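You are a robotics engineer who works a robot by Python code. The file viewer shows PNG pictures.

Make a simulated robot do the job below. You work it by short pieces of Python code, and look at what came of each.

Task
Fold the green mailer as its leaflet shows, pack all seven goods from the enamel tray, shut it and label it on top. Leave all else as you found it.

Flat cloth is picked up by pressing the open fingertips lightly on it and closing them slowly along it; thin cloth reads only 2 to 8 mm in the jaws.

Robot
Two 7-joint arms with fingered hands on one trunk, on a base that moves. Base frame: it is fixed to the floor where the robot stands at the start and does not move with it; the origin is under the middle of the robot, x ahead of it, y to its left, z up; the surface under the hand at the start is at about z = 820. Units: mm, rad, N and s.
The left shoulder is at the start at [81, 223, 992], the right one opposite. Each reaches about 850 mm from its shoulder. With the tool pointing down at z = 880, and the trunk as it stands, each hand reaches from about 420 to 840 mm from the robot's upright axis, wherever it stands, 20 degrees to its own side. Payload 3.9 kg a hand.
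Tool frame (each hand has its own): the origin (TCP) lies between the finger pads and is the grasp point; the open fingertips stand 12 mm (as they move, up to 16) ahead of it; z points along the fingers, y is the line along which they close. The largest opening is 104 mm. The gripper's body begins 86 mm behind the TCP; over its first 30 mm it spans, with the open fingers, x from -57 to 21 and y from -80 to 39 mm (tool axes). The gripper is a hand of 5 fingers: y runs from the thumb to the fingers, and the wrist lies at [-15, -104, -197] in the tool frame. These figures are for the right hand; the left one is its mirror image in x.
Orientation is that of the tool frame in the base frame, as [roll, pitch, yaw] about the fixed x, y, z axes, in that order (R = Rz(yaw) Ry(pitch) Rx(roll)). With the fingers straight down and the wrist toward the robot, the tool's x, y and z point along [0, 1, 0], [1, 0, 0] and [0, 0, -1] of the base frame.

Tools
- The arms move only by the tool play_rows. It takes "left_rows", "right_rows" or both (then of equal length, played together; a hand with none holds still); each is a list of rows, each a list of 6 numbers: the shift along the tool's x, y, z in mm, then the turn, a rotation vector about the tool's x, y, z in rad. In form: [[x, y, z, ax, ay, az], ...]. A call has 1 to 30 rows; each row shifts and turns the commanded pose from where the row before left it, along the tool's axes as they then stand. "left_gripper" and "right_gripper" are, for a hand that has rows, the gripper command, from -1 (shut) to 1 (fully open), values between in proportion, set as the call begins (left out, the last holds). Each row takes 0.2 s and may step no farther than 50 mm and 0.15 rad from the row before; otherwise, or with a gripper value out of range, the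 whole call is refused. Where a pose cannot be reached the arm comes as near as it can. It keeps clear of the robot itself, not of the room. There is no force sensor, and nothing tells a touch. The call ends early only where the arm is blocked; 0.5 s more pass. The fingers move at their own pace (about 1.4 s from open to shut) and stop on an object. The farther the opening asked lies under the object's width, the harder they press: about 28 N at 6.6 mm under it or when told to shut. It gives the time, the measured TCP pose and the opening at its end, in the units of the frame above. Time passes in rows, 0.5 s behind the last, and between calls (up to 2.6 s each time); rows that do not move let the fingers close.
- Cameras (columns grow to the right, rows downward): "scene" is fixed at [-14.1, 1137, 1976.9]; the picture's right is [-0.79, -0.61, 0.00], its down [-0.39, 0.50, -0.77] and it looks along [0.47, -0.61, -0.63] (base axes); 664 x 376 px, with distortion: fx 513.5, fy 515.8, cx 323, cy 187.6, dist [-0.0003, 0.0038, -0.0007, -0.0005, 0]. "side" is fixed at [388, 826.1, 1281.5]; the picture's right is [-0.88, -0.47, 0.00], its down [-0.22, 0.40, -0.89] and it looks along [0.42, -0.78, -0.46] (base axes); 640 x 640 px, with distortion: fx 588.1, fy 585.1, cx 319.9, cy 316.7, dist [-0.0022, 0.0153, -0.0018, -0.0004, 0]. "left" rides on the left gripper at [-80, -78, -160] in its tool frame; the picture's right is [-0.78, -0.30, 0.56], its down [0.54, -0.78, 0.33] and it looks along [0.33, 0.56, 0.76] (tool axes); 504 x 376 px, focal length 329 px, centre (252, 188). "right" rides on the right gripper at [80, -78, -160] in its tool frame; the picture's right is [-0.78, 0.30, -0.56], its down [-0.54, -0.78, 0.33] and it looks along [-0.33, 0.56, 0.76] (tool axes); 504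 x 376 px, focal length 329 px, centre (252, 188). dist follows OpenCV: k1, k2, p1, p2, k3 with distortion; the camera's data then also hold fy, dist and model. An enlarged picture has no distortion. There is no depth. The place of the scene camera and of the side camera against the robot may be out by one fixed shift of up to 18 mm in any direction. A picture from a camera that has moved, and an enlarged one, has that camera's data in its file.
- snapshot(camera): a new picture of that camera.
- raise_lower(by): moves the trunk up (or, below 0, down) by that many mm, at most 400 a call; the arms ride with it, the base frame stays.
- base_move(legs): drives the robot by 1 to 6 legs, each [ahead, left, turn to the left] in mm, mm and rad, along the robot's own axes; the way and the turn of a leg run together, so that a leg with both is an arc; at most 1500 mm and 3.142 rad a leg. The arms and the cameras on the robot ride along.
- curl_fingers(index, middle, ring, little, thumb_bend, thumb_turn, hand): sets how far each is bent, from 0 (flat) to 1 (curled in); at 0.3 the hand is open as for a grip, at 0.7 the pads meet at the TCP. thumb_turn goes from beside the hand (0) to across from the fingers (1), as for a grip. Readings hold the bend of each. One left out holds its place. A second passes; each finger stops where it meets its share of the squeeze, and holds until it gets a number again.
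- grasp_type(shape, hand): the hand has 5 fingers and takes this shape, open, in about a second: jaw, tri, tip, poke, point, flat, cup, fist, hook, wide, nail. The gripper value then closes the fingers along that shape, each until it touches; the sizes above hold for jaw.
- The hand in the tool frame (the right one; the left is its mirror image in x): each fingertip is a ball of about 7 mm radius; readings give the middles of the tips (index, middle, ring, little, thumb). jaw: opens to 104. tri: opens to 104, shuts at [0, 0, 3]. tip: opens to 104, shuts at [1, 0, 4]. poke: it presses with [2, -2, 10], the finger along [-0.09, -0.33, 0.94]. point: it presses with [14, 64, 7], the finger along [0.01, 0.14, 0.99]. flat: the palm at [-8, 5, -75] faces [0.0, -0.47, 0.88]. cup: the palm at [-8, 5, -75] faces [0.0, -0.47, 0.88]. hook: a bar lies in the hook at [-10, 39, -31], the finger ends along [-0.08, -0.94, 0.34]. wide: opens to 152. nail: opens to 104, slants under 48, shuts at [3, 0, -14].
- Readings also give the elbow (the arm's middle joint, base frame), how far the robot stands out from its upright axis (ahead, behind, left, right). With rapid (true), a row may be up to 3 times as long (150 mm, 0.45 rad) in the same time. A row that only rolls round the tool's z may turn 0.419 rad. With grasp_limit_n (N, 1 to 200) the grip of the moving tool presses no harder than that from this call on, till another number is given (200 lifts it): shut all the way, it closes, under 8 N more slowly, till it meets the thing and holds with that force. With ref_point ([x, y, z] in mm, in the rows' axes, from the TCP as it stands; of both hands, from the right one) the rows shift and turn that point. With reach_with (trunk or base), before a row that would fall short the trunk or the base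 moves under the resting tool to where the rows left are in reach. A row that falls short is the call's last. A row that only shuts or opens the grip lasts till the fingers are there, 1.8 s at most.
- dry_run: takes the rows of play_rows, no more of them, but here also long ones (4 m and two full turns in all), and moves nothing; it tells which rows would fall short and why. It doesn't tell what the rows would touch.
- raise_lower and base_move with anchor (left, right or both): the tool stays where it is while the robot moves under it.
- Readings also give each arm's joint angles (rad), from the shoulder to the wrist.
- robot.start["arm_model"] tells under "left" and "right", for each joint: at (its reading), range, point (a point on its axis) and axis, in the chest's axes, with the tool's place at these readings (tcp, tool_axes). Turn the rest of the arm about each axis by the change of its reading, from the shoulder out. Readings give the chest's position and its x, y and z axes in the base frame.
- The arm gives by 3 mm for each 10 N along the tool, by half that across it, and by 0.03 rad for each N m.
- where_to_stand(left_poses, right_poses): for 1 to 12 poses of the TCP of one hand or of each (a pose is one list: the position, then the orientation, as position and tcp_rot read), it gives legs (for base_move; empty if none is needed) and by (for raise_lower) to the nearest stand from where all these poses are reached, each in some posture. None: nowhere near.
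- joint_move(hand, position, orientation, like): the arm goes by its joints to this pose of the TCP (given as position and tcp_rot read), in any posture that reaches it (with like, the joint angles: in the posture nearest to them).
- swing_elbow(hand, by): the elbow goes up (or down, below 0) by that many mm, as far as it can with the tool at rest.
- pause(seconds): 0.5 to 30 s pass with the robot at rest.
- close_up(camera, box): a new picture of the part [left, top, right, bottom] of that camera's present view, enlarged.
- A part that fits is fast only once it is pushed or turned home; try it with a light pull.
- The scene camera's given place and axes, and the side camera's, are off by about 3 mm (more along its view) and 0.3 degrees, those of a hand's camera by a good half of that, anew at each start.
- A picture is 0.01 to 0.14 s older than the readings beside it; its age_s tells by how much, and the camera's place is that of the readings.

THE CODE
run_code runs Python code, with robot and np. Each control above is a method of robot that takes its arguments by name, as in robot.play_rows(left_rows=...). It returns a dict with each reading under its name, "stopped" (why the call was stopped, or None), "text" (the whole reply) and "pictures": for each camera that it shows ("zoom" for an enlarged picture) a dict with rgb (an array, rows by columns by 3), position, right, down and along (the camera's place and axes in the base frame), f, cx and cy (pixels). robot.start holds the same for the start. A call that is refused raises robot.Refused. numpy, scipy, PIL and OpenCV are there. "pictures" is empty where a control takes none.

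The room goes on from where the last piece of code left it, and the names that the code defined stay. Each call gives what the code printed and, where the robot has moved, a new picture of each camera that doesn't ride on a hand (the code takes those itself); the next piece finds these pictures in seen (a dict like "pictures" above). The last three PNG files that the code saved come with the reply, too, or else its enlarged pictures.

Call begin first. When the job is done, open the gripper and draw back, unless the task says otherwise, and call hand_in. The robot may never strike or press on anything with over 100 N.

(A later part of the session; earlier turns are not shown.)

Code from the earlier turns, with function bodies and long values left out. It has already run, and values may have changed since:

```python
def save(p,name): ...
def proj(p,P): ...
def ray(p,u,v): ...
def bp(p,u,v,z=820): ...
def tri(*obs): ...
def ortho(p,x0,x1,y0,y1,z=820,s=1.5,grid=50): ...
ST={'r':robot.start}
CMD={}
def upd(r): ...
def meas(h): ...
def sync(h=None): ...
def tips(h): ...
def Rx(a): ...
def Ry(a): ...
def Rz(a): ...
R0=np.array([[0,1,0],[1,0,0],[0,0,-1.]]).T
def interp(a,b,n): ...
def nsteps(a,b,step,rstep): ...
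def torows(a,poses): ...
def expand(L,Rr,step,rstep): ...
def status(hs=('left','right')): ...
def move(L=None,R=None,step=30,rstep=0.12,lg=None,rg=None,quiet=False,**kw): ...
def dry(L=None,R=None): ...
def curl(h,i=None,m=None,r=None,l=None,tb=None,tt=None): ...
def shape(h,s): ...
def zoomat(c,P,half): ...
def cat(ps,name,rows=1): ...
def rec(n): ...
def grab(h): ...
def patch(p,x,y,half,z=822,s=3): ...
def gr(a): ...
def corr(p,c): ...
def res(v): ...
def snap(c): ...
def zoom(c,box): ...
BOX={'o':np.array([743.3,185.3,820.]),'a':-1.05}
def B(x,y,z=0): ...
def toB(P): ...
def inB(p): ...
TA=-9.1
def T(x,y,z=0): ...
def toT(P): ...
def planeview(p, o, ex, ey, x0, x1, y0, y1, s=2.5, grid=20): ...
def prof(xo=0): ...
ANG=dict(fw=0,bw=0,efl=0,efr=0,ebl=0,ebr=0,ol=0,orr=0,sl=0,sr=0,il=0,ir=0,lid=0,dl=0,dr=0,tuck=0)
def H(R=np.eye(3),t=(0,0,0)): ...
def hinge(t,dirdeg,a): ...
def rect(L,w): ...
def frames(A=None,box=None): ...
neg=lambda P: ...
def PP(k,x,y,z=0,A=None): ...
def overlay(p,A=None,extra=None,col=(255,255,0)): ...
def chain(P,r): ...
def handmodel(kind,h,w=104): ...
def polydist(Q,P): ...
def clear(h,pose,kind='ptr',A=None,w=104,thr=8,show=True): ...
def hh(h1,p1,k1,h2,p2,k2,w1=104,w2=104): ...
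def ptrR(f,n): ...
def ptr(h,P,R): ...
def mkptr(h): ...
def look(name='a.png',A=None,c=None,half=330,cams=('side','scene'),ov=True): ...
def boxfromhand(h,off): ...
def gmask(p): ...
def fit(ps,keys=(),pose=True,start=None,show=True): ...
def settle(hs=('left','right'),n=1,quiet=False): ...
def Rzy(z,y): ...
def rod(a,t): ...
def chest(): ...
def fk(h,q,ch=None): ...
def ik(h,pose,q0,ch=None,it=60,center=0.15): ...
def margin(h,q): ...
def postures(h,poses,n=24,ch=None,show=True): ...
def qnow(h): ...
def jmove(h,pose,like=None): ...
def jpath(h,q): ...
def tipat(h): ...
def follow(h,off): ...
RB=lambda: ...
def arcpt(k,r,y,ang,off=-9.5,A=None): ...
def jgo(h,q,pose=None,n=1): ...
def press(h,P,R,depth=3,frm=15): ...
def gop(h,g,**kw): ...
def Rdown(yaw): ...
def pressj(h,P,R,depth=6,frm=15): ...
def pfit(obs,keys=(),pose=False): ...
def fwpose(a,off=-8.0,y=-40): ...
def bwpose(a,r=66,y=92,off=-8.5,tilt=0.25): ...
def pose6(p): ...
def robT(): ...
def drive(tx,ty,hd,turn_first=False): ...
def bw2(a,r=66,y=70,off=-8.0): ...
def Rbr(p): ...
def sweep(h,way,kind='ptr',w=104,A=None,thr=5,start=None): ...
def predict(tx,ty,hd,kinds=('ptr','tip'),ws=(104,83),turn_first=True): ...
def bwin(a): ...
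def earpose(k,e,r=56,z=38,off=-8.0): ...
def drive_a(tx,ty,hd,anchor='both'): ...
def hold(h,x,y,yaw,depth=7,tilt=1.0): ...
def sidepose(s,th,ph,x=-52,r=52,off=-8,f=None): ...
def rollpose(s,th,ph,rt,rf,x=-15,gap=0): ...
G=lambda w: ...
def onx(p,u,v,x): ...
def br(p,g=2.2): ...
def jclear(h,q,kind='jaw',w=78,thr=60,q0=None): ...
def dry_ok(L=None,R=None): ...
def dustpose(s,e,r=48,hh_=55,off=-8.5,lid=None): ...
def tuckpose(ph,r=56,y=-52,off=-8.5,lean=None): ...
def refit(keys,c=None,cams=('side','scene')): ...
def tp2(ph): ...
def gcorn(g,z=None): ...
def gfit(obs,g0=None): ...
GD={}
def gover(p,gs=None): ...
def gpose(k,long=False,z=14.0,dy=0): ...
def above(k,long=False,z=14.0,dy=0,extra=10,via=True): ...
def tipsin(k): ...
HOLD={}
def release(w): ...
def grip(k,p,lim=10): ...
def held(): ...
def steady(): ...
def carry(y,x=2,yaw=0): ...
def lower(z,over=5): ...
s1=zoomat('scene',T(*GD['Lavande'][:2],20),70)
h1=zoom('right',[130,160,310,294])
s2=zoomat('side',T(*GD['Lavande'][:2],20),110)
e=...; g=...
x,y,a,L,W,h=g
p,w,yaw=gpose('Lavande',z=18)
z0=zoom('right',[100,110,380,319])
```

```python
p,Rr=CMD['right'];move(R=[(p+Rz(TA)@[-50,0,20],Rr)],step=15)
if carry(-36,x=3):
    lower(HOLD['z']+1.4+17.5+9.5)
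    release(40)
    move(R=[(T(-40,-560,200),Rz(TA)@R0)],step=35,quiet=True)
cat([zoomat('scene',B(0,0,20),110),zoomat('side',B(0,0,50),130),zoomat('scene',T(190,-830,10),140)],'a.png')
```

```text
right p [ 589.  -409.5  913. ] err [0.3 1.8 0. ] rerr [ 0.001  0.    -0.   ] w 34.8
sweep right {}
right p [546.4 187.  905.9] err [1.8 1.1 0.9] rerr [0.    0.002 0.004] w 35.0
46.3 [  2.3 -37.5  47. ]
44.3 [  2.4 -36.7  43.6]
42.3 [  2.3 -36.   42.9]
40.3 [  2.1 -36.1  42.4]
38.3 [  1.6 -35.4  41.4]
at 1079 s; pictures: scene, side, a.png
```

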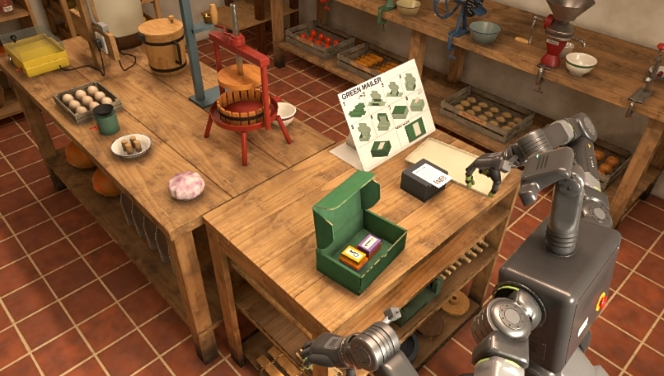

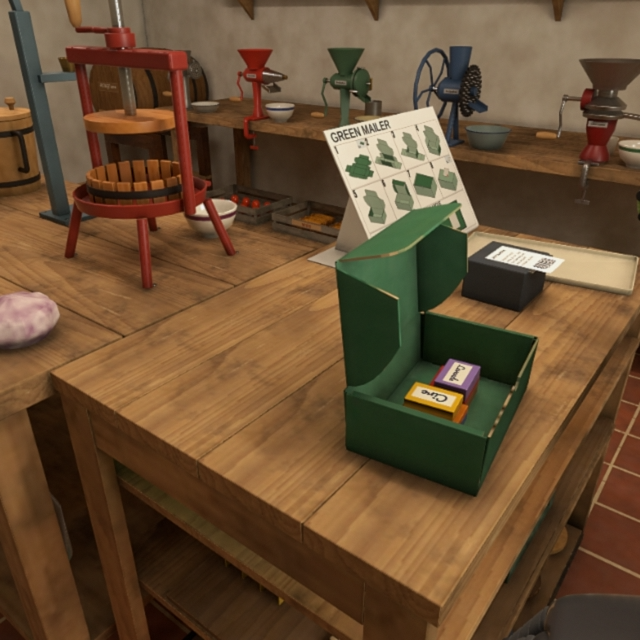

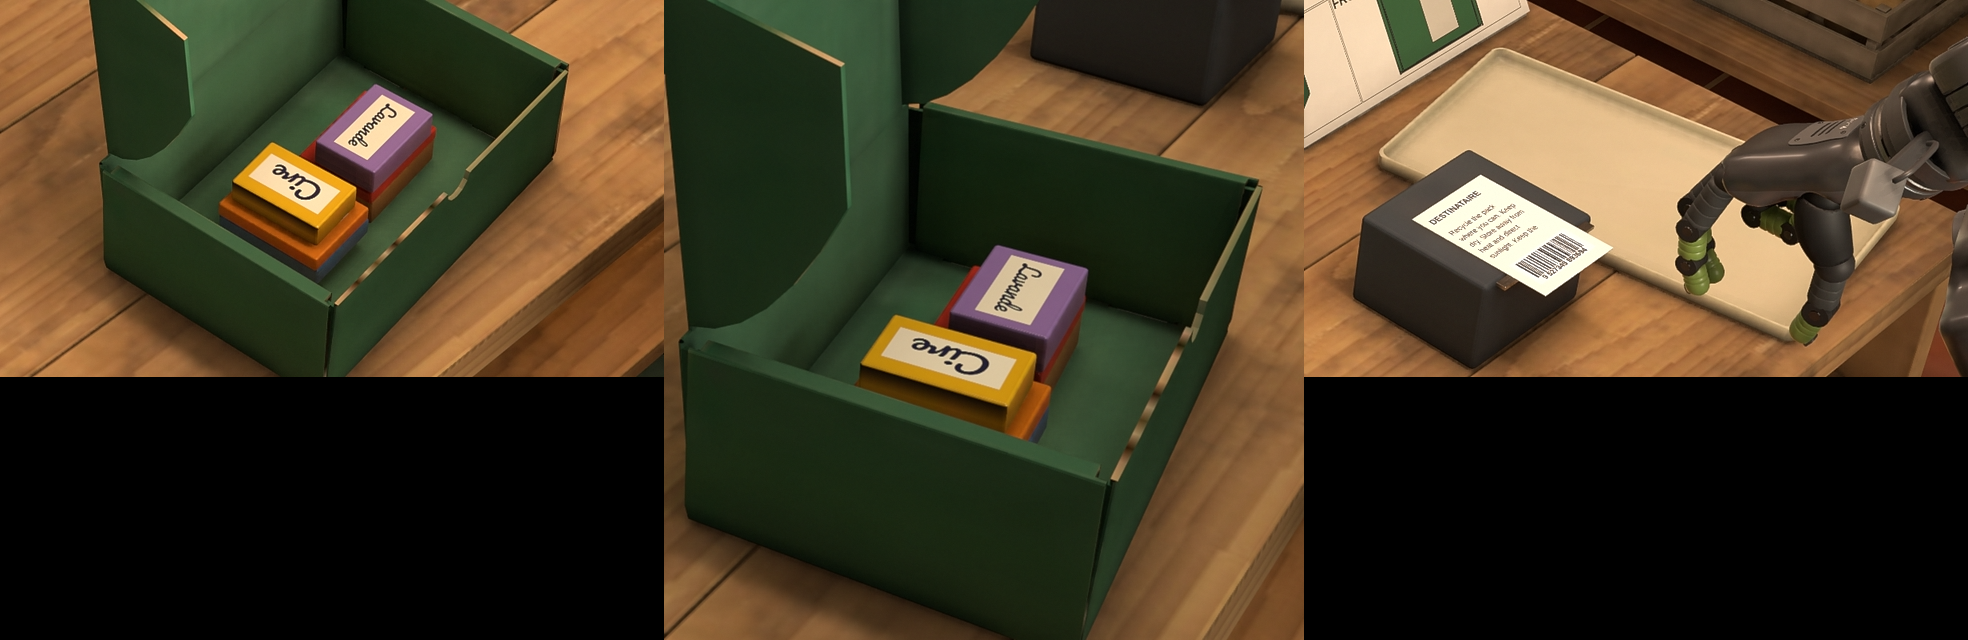

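```python
shape('right','jaw');gop('right',1,grasp_limit_n=200)
if predict(-400,-275,5,('jaw','jaw'),(78,104),turn_first=False): drive(-400,-275,5)
ps=refit(('lid',))
YH=15
def lidpose(l,s=120,lean=None,off=-8.3,w=104,y=None):
    lean=np.interp(l,[-6,20,58,92],[0,5,20,15]) if lean is None else lean
    R=RB()@Ry(-lean)@R0
    tip=PP('lid',s,YH if y is None else y,off,dict(lid=l))
    return (tip-R@[0,w/2+7,3.5],R)
def wedge(l,ph,s=120,r=48,gap=0):
    A=dict(lid=l,tuck=ph);Pf=PP('lid',s,YH,-8.3,A);Pt=PP('tuck',r,YH,-9-gap,A)
    y=Pf-Pt;L=np.linalg.norm(y);y/=L;x=RB()[:,1];z=np.cross(x,y)
    return ((Pf+Pt)/2-3.3*z,np.array([x,y,z]).T),L-14,A
for l in (-6,10,25,40,58): print(l,toB(lidpose(l)[0]).round(),end='');clear('right',lidpose(l),'jaw',dict(lid=l),104,thr=10)
for a_ in ((58,78,120,48,6),(58,92),(58,108),(64,108),(69,108,120,42)):
    p,w,A=wedge(*a_);print(a_,toB(p[0]).round(),round(w),'tuck tip',toB(PP('tuck',72,0,0,A)).round(1),end='');clear('right',p,'jaw',A,w,thr=10)
Rb=RB()@ptrR((-.22,-.76,-.61),(0,0,1))
pb=ptr('left',B(77+1+1.3+7+2,30,42),Rb)
clear('left',pb,'ptr',thr=15)
oo=postures('left',[(pb[0]+RB()@[10,130,60],Rb),pb])
oo=postures('right',[lidpose(l) for l in (-10,10,25,40,58)]+[wedge(58,108)[0],wedge(69,108)[0],lidpose(92)])
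```

```text
sweep left {}
left ends [-206.  522.  130.]
sweep right {}
right ends [-180. -173.  200.]
drive None (array([-399.53950505, -271.81146757]), np.float64(4.630929197979579))
box [542.6 221.5 820. ] -1.4 T [ 122.9 -242.7    0. ] {'lid': -5.7}
-6 [ 44.  15. 200.]    right [(-6, 'fist', 'tuck'), (-6, 'fist', 'lid'), (-4, 'index', 'tuck'), (-4, 'index', 'lid'), (7, 'thumb', 'tuck')]
10 [ 10.  15. 199.]    right [(0, 'fist', 'lid'), (0, 'index', 'lid'), (1, 'fist', 'tuck'), (3, 'index', 'tuck'), (8, 'thumb', 'tuck')]
25 [-20.  15. 188.]    right [(0, 'fist', 'lid'), (0, 'index', 'lid'), (6, 'fist', 'tuck'), (9, 'index', 'tuck')]
40 [-47.  15. 168.]    right [(0, 'fist', 'lid'), (0, 'index', 'lid')]
58 [-73.  15. 135.]    right [(0, 'fist', 'lid'), (0, 'index', 'lid')]
(58, 78, 120, 48, 6) [-54.  15. 148.] 61 tuck tip [-97.   -0.  110.5]    right [(0, 'fist', 'lid'), (0, 'index', 'lid'), (7, 'thumb', 'tuck')]
(58, 92) [-49.  15. 141.] 54 tuck tip [-83.3  -0.   99.6]    right [(0, 'fist', 'lid'), (0, 'index', 'lid'), (1, 'thumb', 'tuck')]
(58, 108) [-44.  15. 137.] 47 tuck tip [-64.9  -0.   91.6]    right [(0, 'fist', 'lid'), (0, 'index', 'lid'), (1, 'thumb', 'tuck')]
(64, 108) [-49.  15. 124.] 47 tuck tip [-65.5  -0.   76.5]    right [(0, 'fist', 'lid'), (0, 'index', 'lid'), (1, 'thumb', 'tuck')]
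(69, 108, 120, 42) [-52.  15. 116.] 43 tuck tip [-64.7  -0.   63.9]    right [(0, 'fist', 'lid'), (0, 'index', 'lid'), (1, 'thumb', 'tuck'), (10, 'thumb', 'fw')]
    left [(2, 'index', 'bw'), (15, 'index', 'lid'), (15, 'thumb', 'bw')]
right   m 0.17 err 0 [ 2.2   0.26 -1.67  1.47 -1.73  1.38 -1.95] -> [ 2.21  0.26 -1.92  2.31 -2.21  1.51 -1.04] elbowT [ -30. -534.  366.]
right * m 0.05 err 0 [ 2.12  0.27 -1.55  1.47  1.33 -1.46  1.17] -> [ 2.06  0.3  -1.79  2.3   0.87 -1.64  2.  ] elbowT [ -21. -534.  344.]
at 1084 s; pictures: scene, side, 1260_zoom.png, 1261_zoom.png
```

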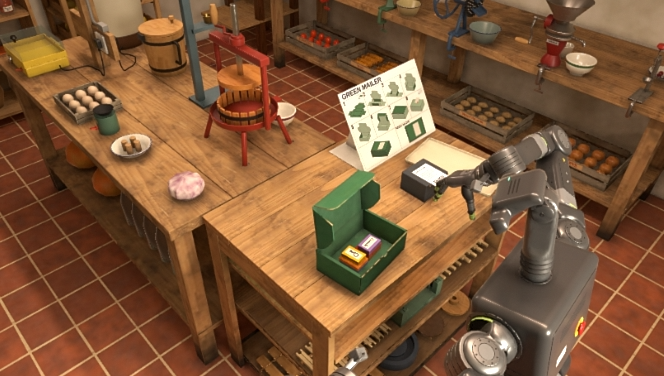

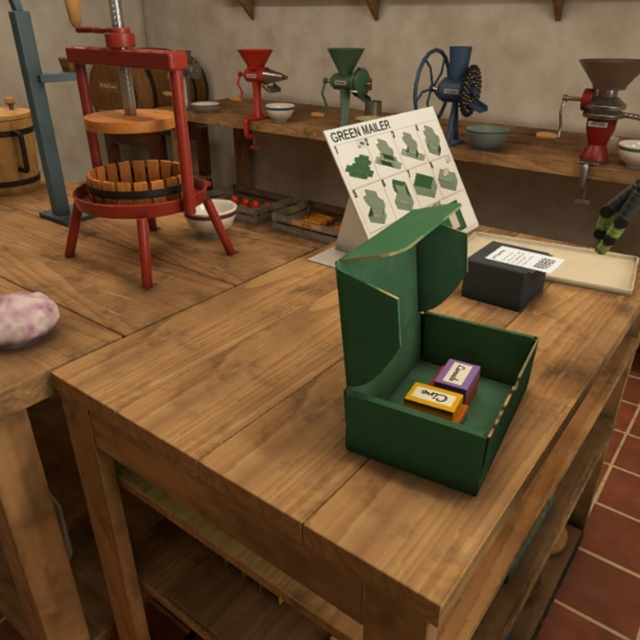

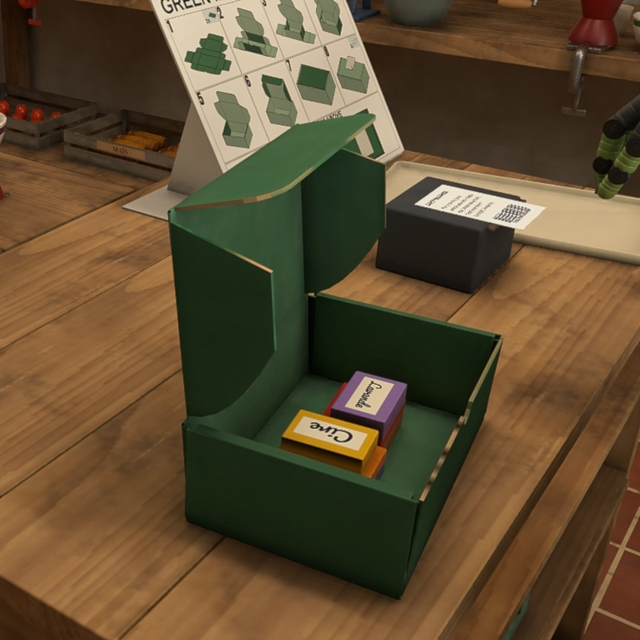

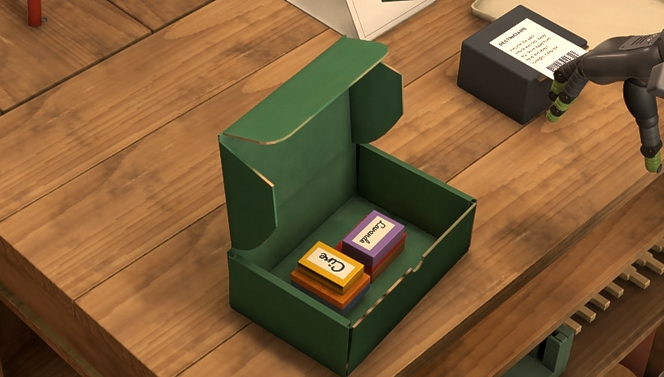

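```python
print(qnow('left').round(2),qnow('right').round(2),toT(chest()[0]).round())
for f in ((-.22,-.76,-.61),(-.12,-.72,-.68),(-.1,-.6,-.8)):
  for y in (30,60):
    Rb=RB()@ptrR(f,(0,0,1));pb=ptr('left',B(88.5,y,42),Rb)
    q,e=ik('left',pb,qnow('left'),it=120,center=.6);print(f,y,round(e,1),q.round(2),toT(fk('left',q)[2][5]).round(),toT(fk('left',q)[2][1]).round(),end='');clear('left',pb,'ptr',dict(lid=58),thr=12)
for YH in (15,-15):
    q=qnow('right')
    for p in [lidpose(l) for l in (-10,25,58)]+[wedge(58,108)[0],wedge(69,108)[0],lidpose(92)]:
        q,e=ik('right',p,q,it=100,center=.6);print(YH,round(e,1),q.round(2),round(margin('right',q),2))
```

```text
[ 2.03  2.1  -1.35  2.2   1.59 -1.41  0.22] [ 2.13  1.02 -1.17  2.46  1.62 -1.81  1.45] [-380. -272.  232.]
(-0.22, -0.76, -0.61) 30 0.0 [ 1.63  0.15 -1.07  0.41  1.72 -1.65 -1.54] [262.  -9. 217.] [-362.  -47.  226.]    left [(2, 'index', 'bw')]
(-0.22, -0.76, -0.61) 60 0.0 [ 1.63  0.21 -1.09  0.44  1.74 -1.67 -1.56] [258.  20. 217.] [-362.  -47.  226.]    left [(2, 'index', 'bw')]
(-0.12, -0.72, -0.68) 30 0.0 [ 1.63  0.29 -1.2   0.75  1.76 -1.55 -1.25] [239. -21. 234.] [-362.  -47.  226.]    left [(2, 'index', 'bw'), (7, 'thumb', 'bw'), (10, 'index', 'lid'), (11, 'thumb', 'ebl')]
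(-0.12, -0.72, -0.68) 60 0.0 [ 1.63  0.36 -1.21  0.77  1.78 -1.57 -1.28] [235.   8. 234.] [-362.  -47.  226.]    left [(2, 'index', 'bw'), (9, 'thumb', 'ol'), (10, 'index', 'lid'), (11, 'thumb', 'ebl'), (11, 'thumb', 'bw')]
(-0.1, -0.6, -0.8) 30 0.0 [ 1.72  0.25 -1.33  0.75  1.73 -1.57 -1.18] [238. -57. 262.] [-362.  -47.  226.]    left [(2, 'index', 'bw'), (7, 'thumb', 'bw'), (8, 'index', 'lid'), (11, 'thumb', 'ebl')]
(-0.1, -0.6, -0.8) 60 0.0 [ 1.72  0.32 -1.34  0.79  1.75 -1.58 -1.2 ] [234. -27. 262.] [-362.  -47.  226.]    left [(2, 'index', 'bw'), (8, 'thumb', 'ol'), (8, 'index', 'lid'), (9, 'thumb', 'ebl'), (9, 'thumb', 'bw')]
15 0.0 [ 2.12  0.27 -1.55  1.47  1.33 -1.46  1.17] 0.54
15 0.0 [ 2.19  0.36 -1.6   1.88  1.25 -1.5   1.49] 0.51
15 0.0 [ 2.17  0.34 -1.72  2.25  0.93 -1.61  1.9 ] 0.26
15 0.0 [ 2.03  0.32 -1.76  2.28  0.55 -1.76  1.9 ] 0.24
15 0.0 [ 0.58 -0.05 -0.86  2.33 -0.68 -1.51  0.53] 0.18
15 2.8 [ 0.61 -0.32 -0.68  2.31 -0.56 -2.01  0.24] 0.0
-15 0.0 [ 2.11  0.35 -1.55  1.53  1.33 -1.46  1.14] 0.54
-15 0.0 [ 2.18  0.45 -1.58  1.93  1.24 -1.49  1.45] 0.51
-15 0.0 [ 2.14  0.45 -1.71  2.31  0.9  -1.61  1.85] 0.2
-15 0.0 [ 1.97  0.44 -1.72  2.34  0.49 -1.75  1.82] 0.17
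-15 0.0 [ 0.55  0.01 -0.78  2.4  -0.61 -1.49  0.49] 0.11
-15 5.1 [ 0.6  -0.3  -0.6   2.37 -0.52 -2.01  0.17] 0.0
at 1084 s; pictures: none, as the robot has not moved
```

```python
def chest_at(tx,ty,hd,dz=0):
    (x,y),a=robT();c,Ax=chest();v=(toT(c)-[x,y,0])@Rz(a)
    return T(*(np.array([tx,ty,dz])+Rz(hd)@v)),Rz(hd-a)@Ax
YH=20
Rb=RB()@ptrR((-.2,-.74,-.64),(0,0,1));pb=ptr('left',B(88.5,35,42),Rb)
for st_ in ((-400,-200,-15,0),(-410,-180,-20,0),(-420,-220,-20,0),(-400,-200,-15,80),(-420,-150,-25,50)):
    ch=chest_at(*st_);q=qnow('right');ms=[]
    q,_=ik('right',lidpose(-10),np.array([2.12,0.27,-1.55,1.47,1.33,-1.46,1.17]),ch,it=100,center=.6)
    for p in [lidpose(l) for l in (-10,10,25,40,58)]+[wedge(58,108)[0],wedge(69,108)[0],lidpose(80,lean=20),lidpose(92)]:
        q,e=ik('right',p,q,ch,it=40,center=.6);ms.append(round(margin('right',q)-e/50,2))
    ql,e=ik('left',pb,np.array([1.63,0.29,-1.2,0.75,1.76,-1.55,-1.25]),ch,it=100,center=.6)
    print(st_,ms,q.round(2),'left',round(e,1),ql.round(2))
```

```text
(-400, -200, -15, 0) [np.float64(0.39), np.float64(0.5), np.float64(0.57), np.float64(0.58), np.float64(0.37), np.float64(0.34), np.float64(0.27), np.float64(0.28), np.float64(0.31)] [ 1.89  0.24 -1.65  2.21  0.75 -1.49  1.66] left 0.0 [ 1.51  0.77 -1.14  1.18  1.83 -1.46 -1.07]
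(-410, -180, -20, 0) [np.float64(0.3), np.float64(0.42), np.float64(0.51), np.float64(0.58), np.float64(0.43), np.float64(0.41), np.float64(0.33), np.float64(0.34), np.float64(0.37)] [ 1.82  0.23 -1.6   2.14  0.73 -1.43  1.52] left 0.0 [ 1.48  0.86 -1.11  1.22  1.83 -1.45 -1.04]
(-420, -220, -20, 0) [np.float64(0.16), np.float64(0.3), np.float64(0.39), np.float64(0.46), np.float64(0.5), np.float64(0.49), np.float64(0.43), np.float64(0.45), np.float64(0.47)] [ 1.85  0.1  -1.61  2.04  0.74 -1.43  1.56] left 0.0 [ 1.48  0.9  -1.11  1.16  1.86 -1.49 -1.14]
(-400, -200, -15, 80) [np.float64(0.42), np.float64(0.51), np.float64(0.57), np.float64(0.52), np.float64(0.35), np.float64(0.36), np.float64(0.35), np.float64(0.3), np.float64(0.33)] [ 1.36  0.25 -1.49  2.18  0.34 -1.62  1.37] left 0.0 [ 1.33  0.73 -1.06  1.14  1.74 -1.39 -1.16]
(-420, -150, -25, 50) [np.float64(0.25), np.float64(0.39), np.float64(0.48), np.float64(0.56), np.float64(0.48), np.float64(0.48), np.float64(0.43), np.float64(0.41), np.float64(0.44)] [ 1.54  0.24 -1.52  2.07  0.53 -1.38  1.3 ] left 0.0 [ 1.32  0.9  -1.02  1.23  1.76 -1.37 -1.04]
at 1084 s; pictures: none, as the robot has not moved
```

```python
if predict(-410,-180,-20,('jaw','jaw'),(78,104),turn_first=False): drive(-410,-180,-20)
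mkptr('left')
pb=ptr('left',B(89,35,42),Rb)
wl=[(pb[0]+RB()@[-20,260,90],Rb),(pb[0]+RB()@[18,110,40],Rb),(pb[0]+RB()@[10,0,0],Rb)]
sweep('left',wl+[pb],'ptr',thr=10)
ok=dry_ok(L=wl+[pb]);print(ok,qnow('left').round(2))
if ok:
    move(L=wl,step=30);settle('left');move(L=[pb],step=4);print(toB(tips('left')[0]).round(1))
look('a.png',c=B(20,0,100),half=190,cams=('side','scene','left'))
```

```text
sweep left {}
left ends [-32. 445. 129.]
sweep right {}
right ends [-301. -199.  198.]
drive None (array([-410.65376126, -180.92536682]), np.float64(-19.605185536054243))
left [-12.   96.3 -25.6] [0.0, 1.0, 0.99, 1.0, 0.98, 0.87]
sweep left {('index', 'bw'): (3, 3)}
True [ 2.03  2.1  -1.35  2.2   1.59 -1.41  0.22]
left p [681.5 344.  842.7] err [-0.2 -0.1  1.2] rerr [ 0.003 -0.003 -0.   ] w 51.0
left p [681.8 344.2 843.2] err [0.1 0.1 1.7] rerr [ 0.003 -0.001 -0.003] w 51.0
left p [672.7 344.1 841.1] err [ 0.9 -0.3 -0.4] rerr [ 0.001 -0.004 -0.001] w 51.0
[89.8 34.8 41.4]
at 1103 s; pictures: scene, side, a.png
```

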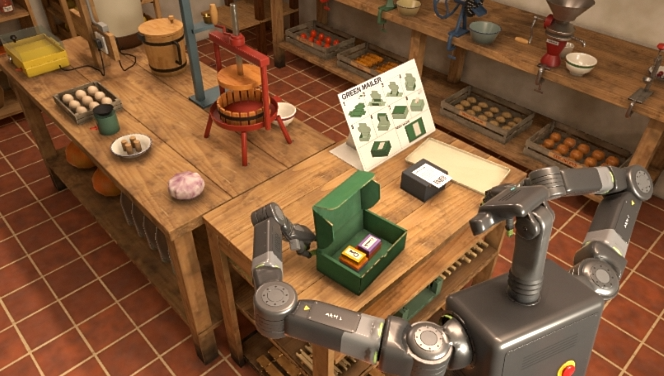

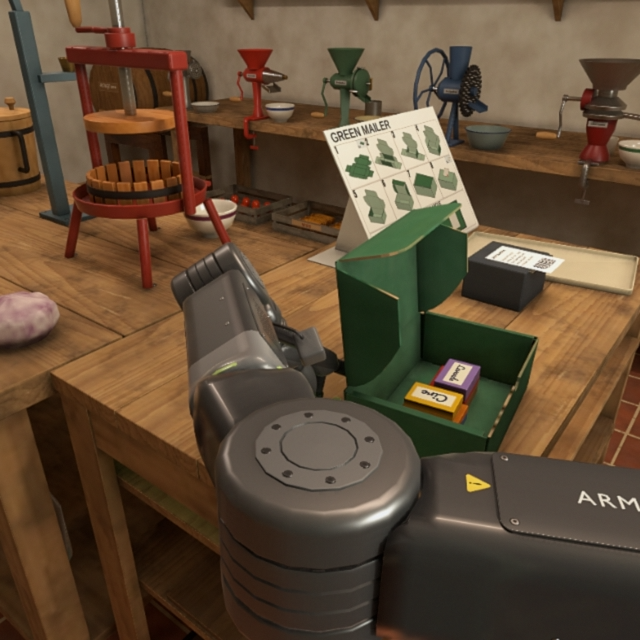

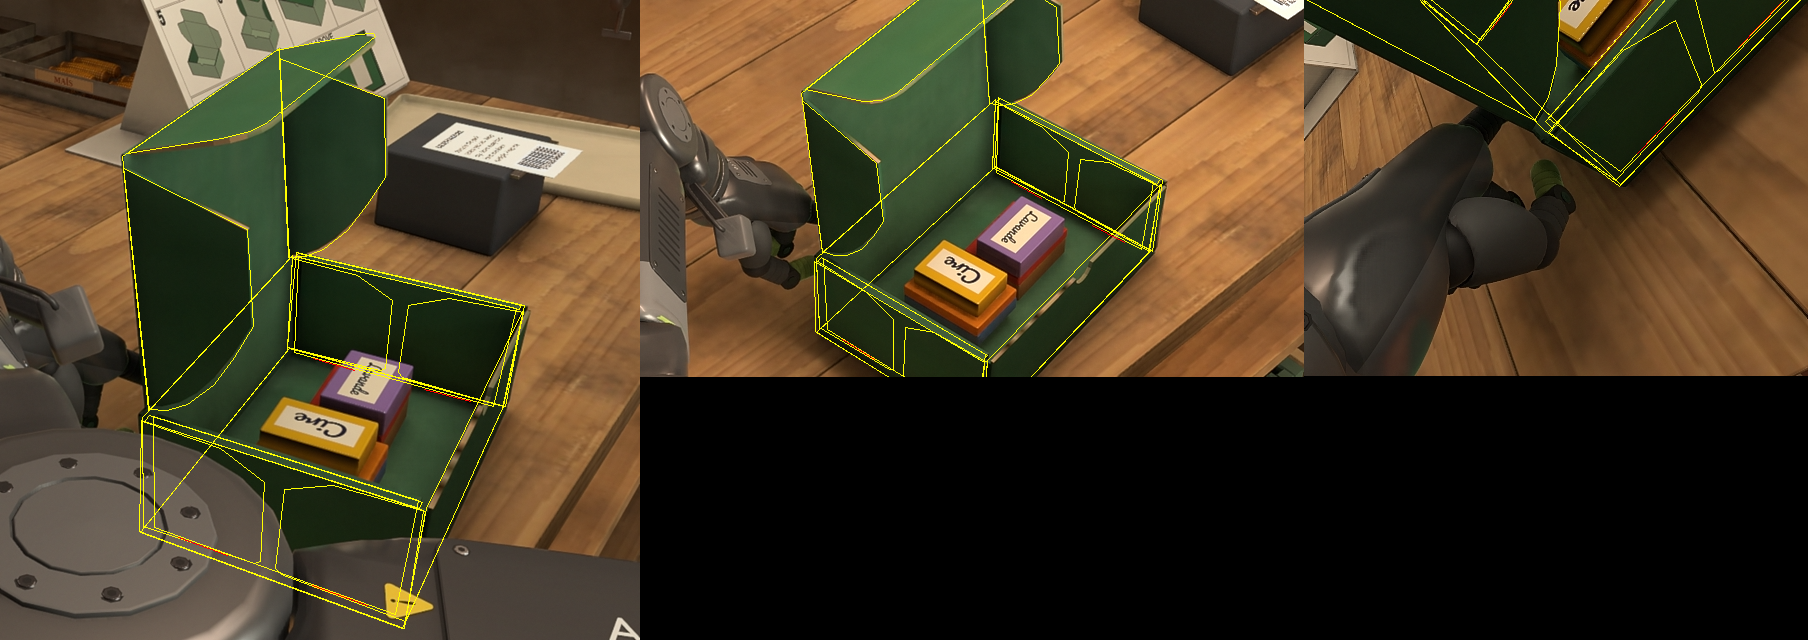

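```python
def lp(l,w=104): return lidpose(l,s=np.interp(l,[-6,10,25],[134,128,120]),lean=np.interp(l,[-6,20,58,92],[-4,5,18,15]),w=w)
p0=lidpose(-11,s=134,lean=-4)
wr=[(B(-150,-40,300),p0[1]),(p0[0]+[0,0,85],p0[1]),p0]
sweep('right',wr,'jaw',104,thr=8)
for l in (-5.7,5,15,25): clear('right',lp(l),'jaw',dict(lid=l),104,thr=3)
seq=[lp(l) for l in (-6,2,10,18,25,33,42,50,58)]+[wedge(58,108)[0],wedge(69,108)[0],lp(92)]
ok=dry_ok(R=wr+seq);print(ok)
if ok:
    move(R=wr[:2],rg=1);settle('right');move(R=wr[2:],step=15)
    move(R=seq[:5],step=10)
    ANG['lid']=25
look('a.png',c=B(20,0,100),half=170,cams=('side','scene','right','left'))
```

```text
sweep right {('thumb', 'tuck'): (2, 2)}
    right [(0, 'fist', 'tuck'), (0, 'fist', 'lid'), (0, 'index', 'lid'), (2, 'index', 'tuck')]
    right [(0, 'fist', 'lid'), (0, 'index', 'lid'), (1, 'fist', 'tuck')]
    right [(0, 'fist', 'lid'), (0, 'index', 'lid')]
    right [(0, 'fist', 'lid'), (0, 'index', 'lid')]
True
right p [ 602.   240.5 1119.6] err [ 1.4  0.4 -0.5] rerr [-0.002 -0.002 -0.004] w 97.8
right p [ 602.   240.6 1120. ] err [ 1.4  0.5 -0.1] rerr [-0.001 -0.001  0.005] w 97.8
right p [ 601.   243.8 1035.1] err [ 0.4  3.7 -0. ] rerr [-0.001 -0.001  0.003] w 97.8
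right p [ 522.9  243.7 1008.4] err [-0.   1.7 -0. ] rerr [0.007 0.007 0.003] w 97.8
at 1116 s; pictures: scene, side
```

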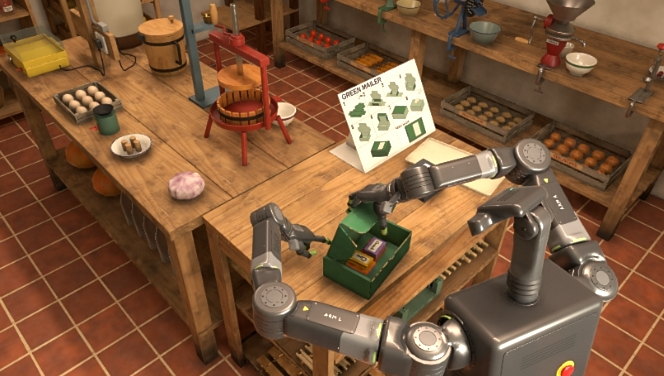

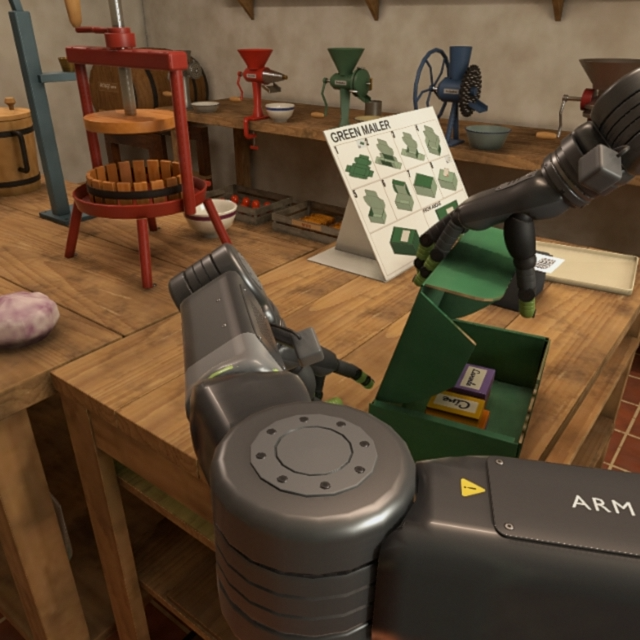

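```python
BOX['o']=B(-25,0,0);ANG['lid']=15
ps=refit(('lid',))
cat([overlay(p) for p in ps],'a.png');cat([overlay(snap('right')),overlay(snap('left'))],'b.png')
Fi=np.linalg.inv(frames()['lid']);print([(Fi@np.r_[t,1])[:3].round(1).tolist() for t in tips('right')])
print([toT(B(x,y,0)).round()[:2].tolist() for x,y in((-78,119),(-78,-119))])
```

```text
box [519.5 222.3 820. ] 3.8 T [  99.9 -245.6    0. ] {'lid': 18.2}
[[112.6, 21.9, -15.4], [112.4, 4.8, -16.5], [116.6, -11.7, -16.0], [136.3, -26.6, -15.9], [135.7, 26.0, 98.5]]
[[-3.0, -147.0], [50.0, -379.0]]
at 1116 s; pictures: a.png, b.png
```

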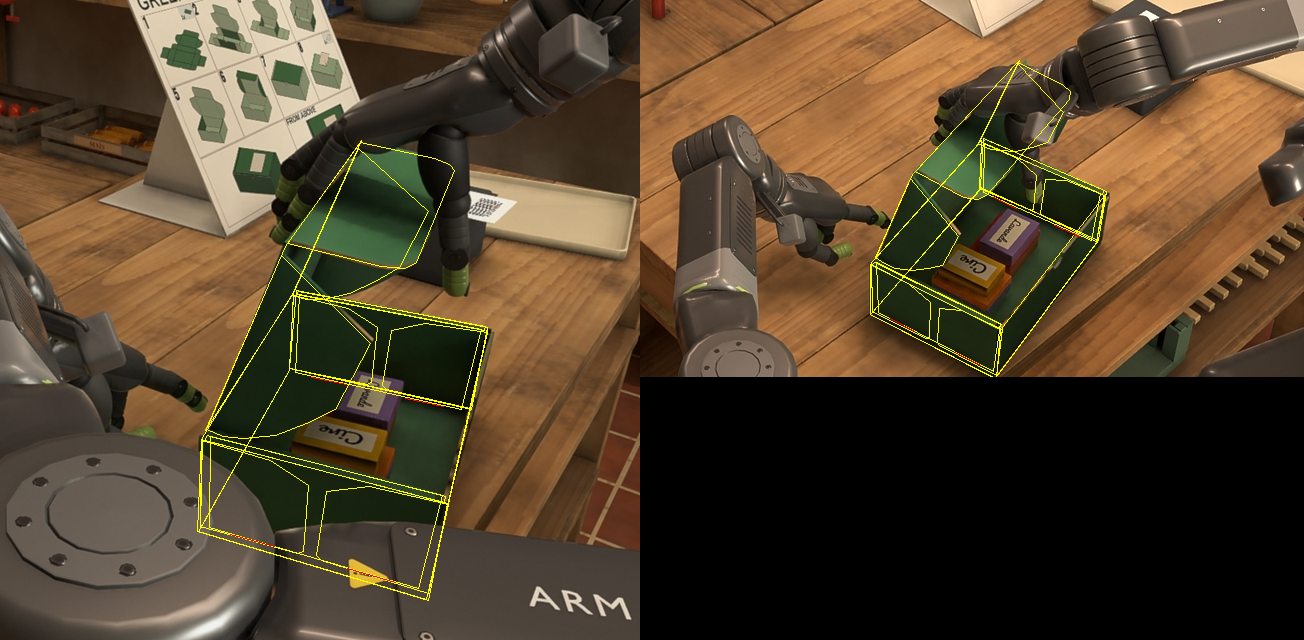

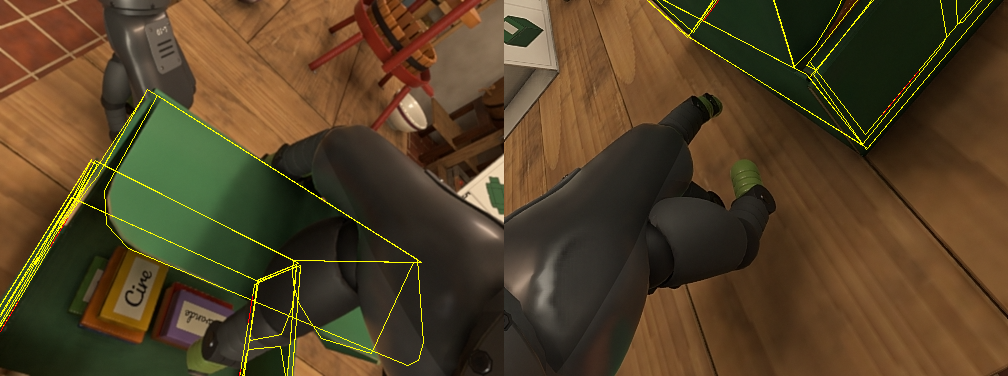

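```python
p,Rr=CMD['right']
move(R=[(p+RB()@[25,0,6],Rr),(p+RB()@[62,0,12],Rr)],step=8)
move(R=[(p+RB()@[62,0,110],Rr)],step=20)
ANG['lid']=2
ps=refit(('lid',))
for f,y in (((.15,-.85,-.5),70),((.25,-.8,-.55),60),((.3,-.75,-.6),50)):
    Rf=RB()@ptrR(f,(0,0,1));pf=ptr('left',B(-88,y,45),Rf)
    q,e=ik('left',pf,qnow('left'),it=120,center=.6);print(f,y,round(e,1),q.round(2),[hh('left',pf,'ptr','right',p_,'jaw',104,104) for p_ in (lp(25),lp(42),lp(58))],end='');clear('left',pf,'ptr',dict(lid=58),thr=12)
cat([overlay(p) for p in ps],'a.png')
```

```text
right p [ 584.5  246.7 1019.8] err [-0.3  0.6 -0.6] rerr [-0.001  0.006  0.004] w 93.7
right p [ 584.6  245.  1119.6] err [-0.2 -1.1  1.2] rerr [0.    0.007 0.003] w 95.2
box [519.7 219.3 820. ] 2.7 T [ 100.5 -248.6    0. ] {'lid': 4.1}
(0.15, -0.85, -0.5) 70 17.8 [ 0.98  1.52 -0.94  2.51  1.26 -0.77  0.25] [125, 102, 82]    left [(2, 'index', 'fw'), (4, 'index', 'efl'), (4, 'index', 'ol'), (7, 'index', 'sl'), (8, 'index', 'il')]
(0.25, -0.8, -0.55) 60 54.6 [ 1.1   1.41 -1.    2.51  1.11 -0.99  0.55] [118, 94, 74]    left [(2, 'index', 'fw'), (8, 'fist', 'ol'), (10, 'fist', 'sl'), (11, 'fist', 'fw'), (11, 'fist', 'efl'), (11, 'index', 'efl')]
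(0.3, -0.75, -0.6) 50 59.7 [ 1.31  1.3  -1.15  2.51  1.09 -1.17  0.74] [110, 86, 67]    left [(2, 'index', 'fw'), (5, 'fist', 'ol'), (5, 'fist', 'sl'), (6, 'fist', 'fw'), (6, 'fist', 'efl'), (11, 'fist', 'il')]
at 1121 s; pictures: scene, side, a.png
```

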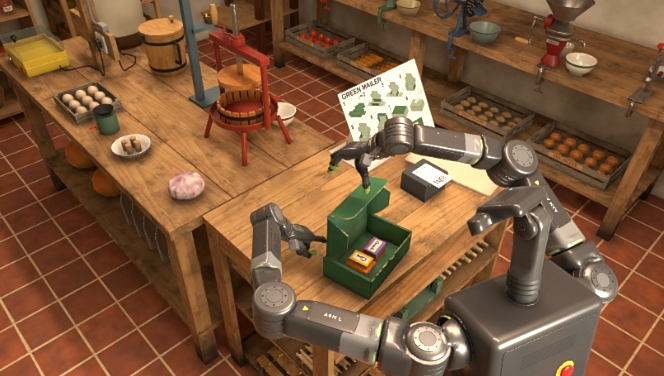

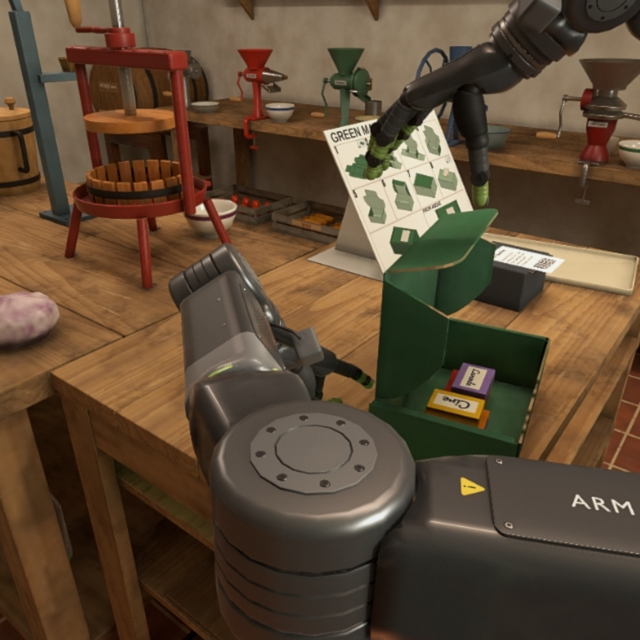

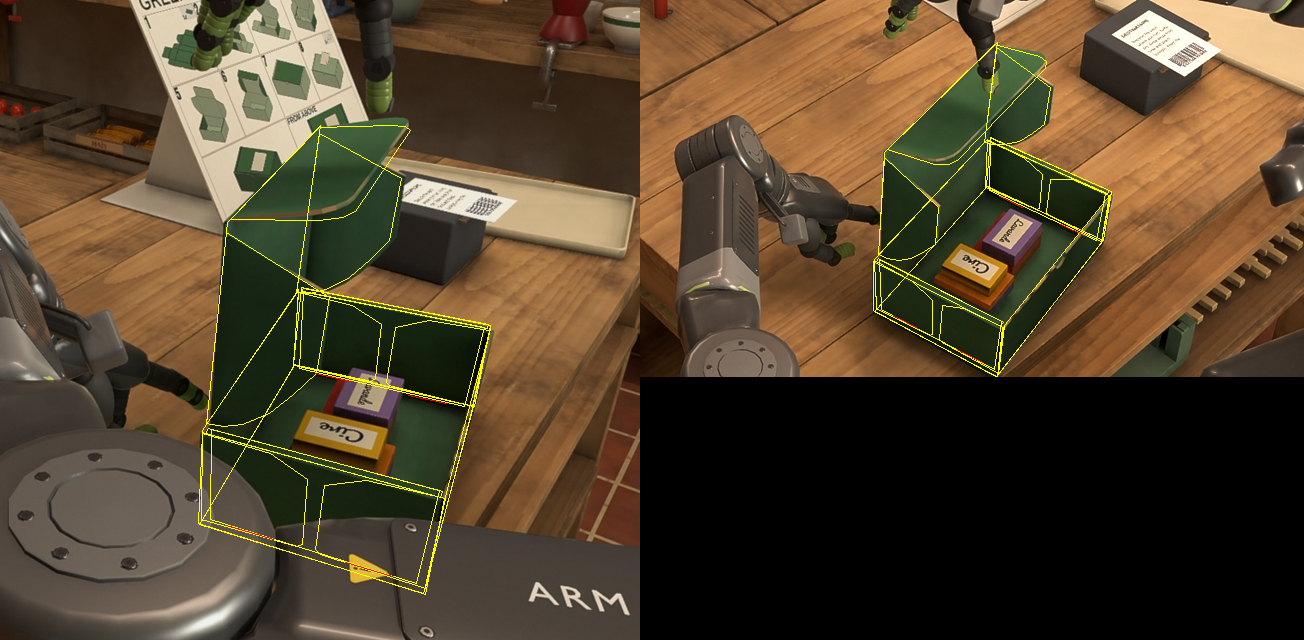

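```python
ANG['tuck']=75
pl=(CMD['left'][0]+RB()@[10,110,40],CMD['left'][1]);pl2=(B(0,300,90),RB()@ptrR((.1,-.83,-.55),(0,0,1)))
sweep('left',[pl,pl2],'ptr',thr=10)
if dry_ok(L=[pl,pl2]): move(L=[pl,pl2])
Rp=RB()@Ry(-40)@R0
ps0=(B(-110,22,40),Rp);ps1=(B(-97,22,40),Rp)
newo=T(160,-243,0);newa=TA+4
ps2=(newo+Rz(newa)@[-97,22,40],Rz(newa-BOX['a'])@Rp)
wr=[(B(-130,10,290),Rdown(0)),(B(-135,22,110),Rp),ps0]
sweep('right',wr[:1],'jaw',104,thr=10);sweep('right',wr[1:],'jaw',6,thr=10,start=wr[0]);clear('right',ps1,'jaw',None,6,thr=10)
print([hh('left',pl2,'ptr','right',p_,'jaw',104,6) for p_ in wr+[ps2]])
ok=dry_ok(R=wr+[ps2])
if ok:
    move(R=wr[:1]);move(R=wr[1:],rg=G(6));settle('right');move(R=[ps1,ps2],step=7,rstep=.02)
    move(R=[(ps2[0]+Rz(newa)@[-25,0,10],ps2[1])],step=10)
    BOX['o']=newo;BOX['a']=newa
ps=refit(('lid',))
cat([overlay(p) for p in ps],'a.png')
```

```text
sweep left {}
left p [506.7 521.  909.6] err [ 1.1  2.1 -0.4] rerr [-0.007 -0.003  0.003] w 51.0
sweep right {}
sweep right {}
    right [(-1, 'fist', 'fw'), (-1, 'index', 'fw')]
[264, 201, 192, 160]
right hand would fall short: row 2, 3 (row 2: joint 4 at its end (1 is at the shoulder); short by 39.0 mm and 0.157 rad; another posture of the arm reaches the last pose; with reach_with the robot looks for a place from which the rows are in reach)
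right fingertips at the last pose, as now bent (base frame): [[531.0, 248.0, 895.0], [531.0, 231.0, 895.0], [527.0, 214.0, 898.0], [512.0, 200.0, 912.0], [439.0, 250.0, 821.0]]

box [519.7 221.  820. ] 2.8 T [ 100.3 -246.9    0. ] {'lid': 4.4}
at 1128 s; pictures: scene, side, a.png
```

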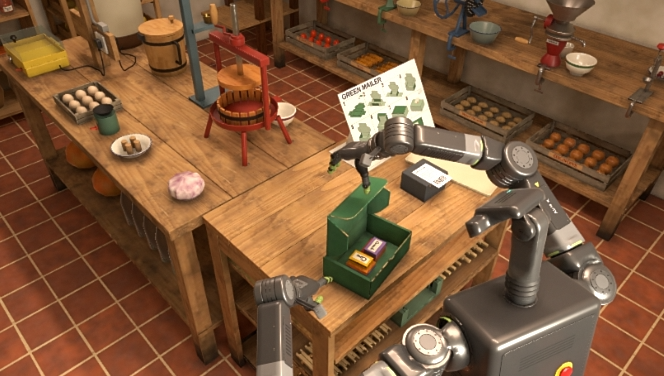

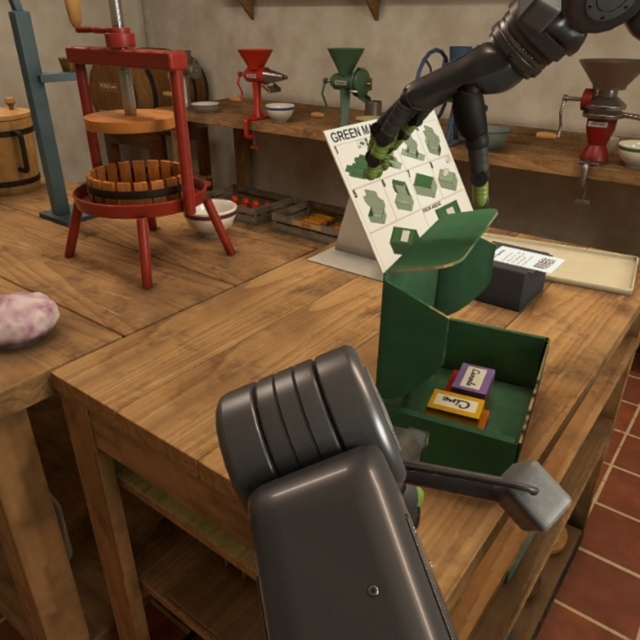

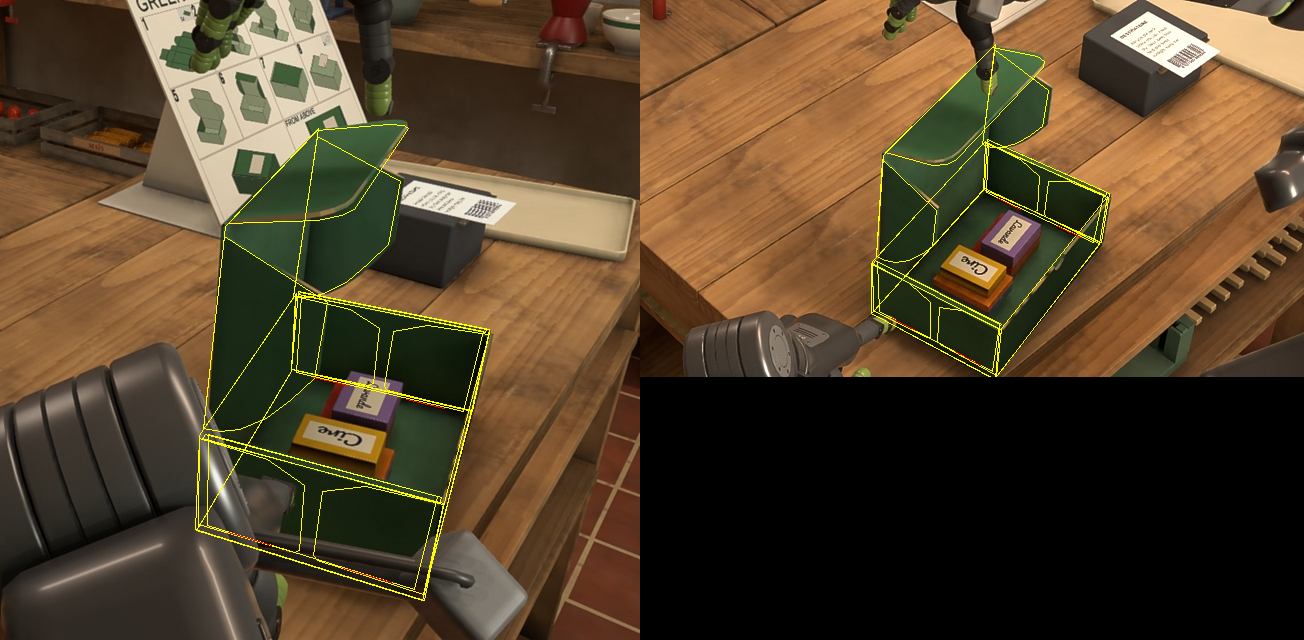

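```python
Rp=RB()@Ry(-18)@R0
ps0=(B(-116,22,55),Rp);ps1=(B(-104,22,55),Rp)
ps2=(newo+Rz(newa)@[-104,22,55],Rz(newa-BOX['a'])@Rp)
wr=[(B(-110,10,290),Rdown(0)),(B(-120,22,120),Rp),ps0]
sweep('right',wr[:1],'jaw',104,thr=10);sweep('right',wr[1:],'jaw',6,thr=10,start=wr[0]);clear('right',ps1,'jaw',None,6,thr=10)
ok=dry_ok(R=wr+[ps2])
if ok:
    move(R=wr[:1]);gop('right',G(6));move(R=wr[1:]);settle('right');move(R=[ps1,ps2],step=7,rstep=.02)
    move(R=[(ps2[0]+Rz(newa)@[-25,0,20],ps2[1])],step=10)
    BOX['o']=newo;BOX['a']=newa
ps=refit(('lid',))
cat([overlay(p) for p in ps],'a.png')
```

```text
sweep right {}
sweep right {('fist', 'fw'): (8, 1), ('index', 'fw'): (9, 1)}
    right [(-4, 'fist', 'fw'), (-3, 'index', 'fw')]
right p [ 412.1  225.9 1111.1] err [2.7 0.3 1.1] rerr [0.001 0.006 0.006] w 95.2
right p [402.1 235.8 877.1] err [-0.7 -1.5  2.1] rerr [-0.002  0.003  0.004] w 6.2
right p [404.  240.  874.1] err [ 1.2  2.7 -0.9] rerr [ 0.003 -0.001  0.008] w 6.2
right p [479.2 247.  873.6] err [ 1.6  0.5 -1.4] rerr [0.004 0.004 0.   ] w 6.8
right p [452.6 248.5 893.7] err [-0.1 -0.2 -1.3] rerr [0.004 0.001 0.004] w 7.3
box [583.  218.8 820. ] -7.6 T [ 163.1 -239.     0. ] {'lid': 3.4}
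at 1141 s; pictures: scene, side, a.png
```

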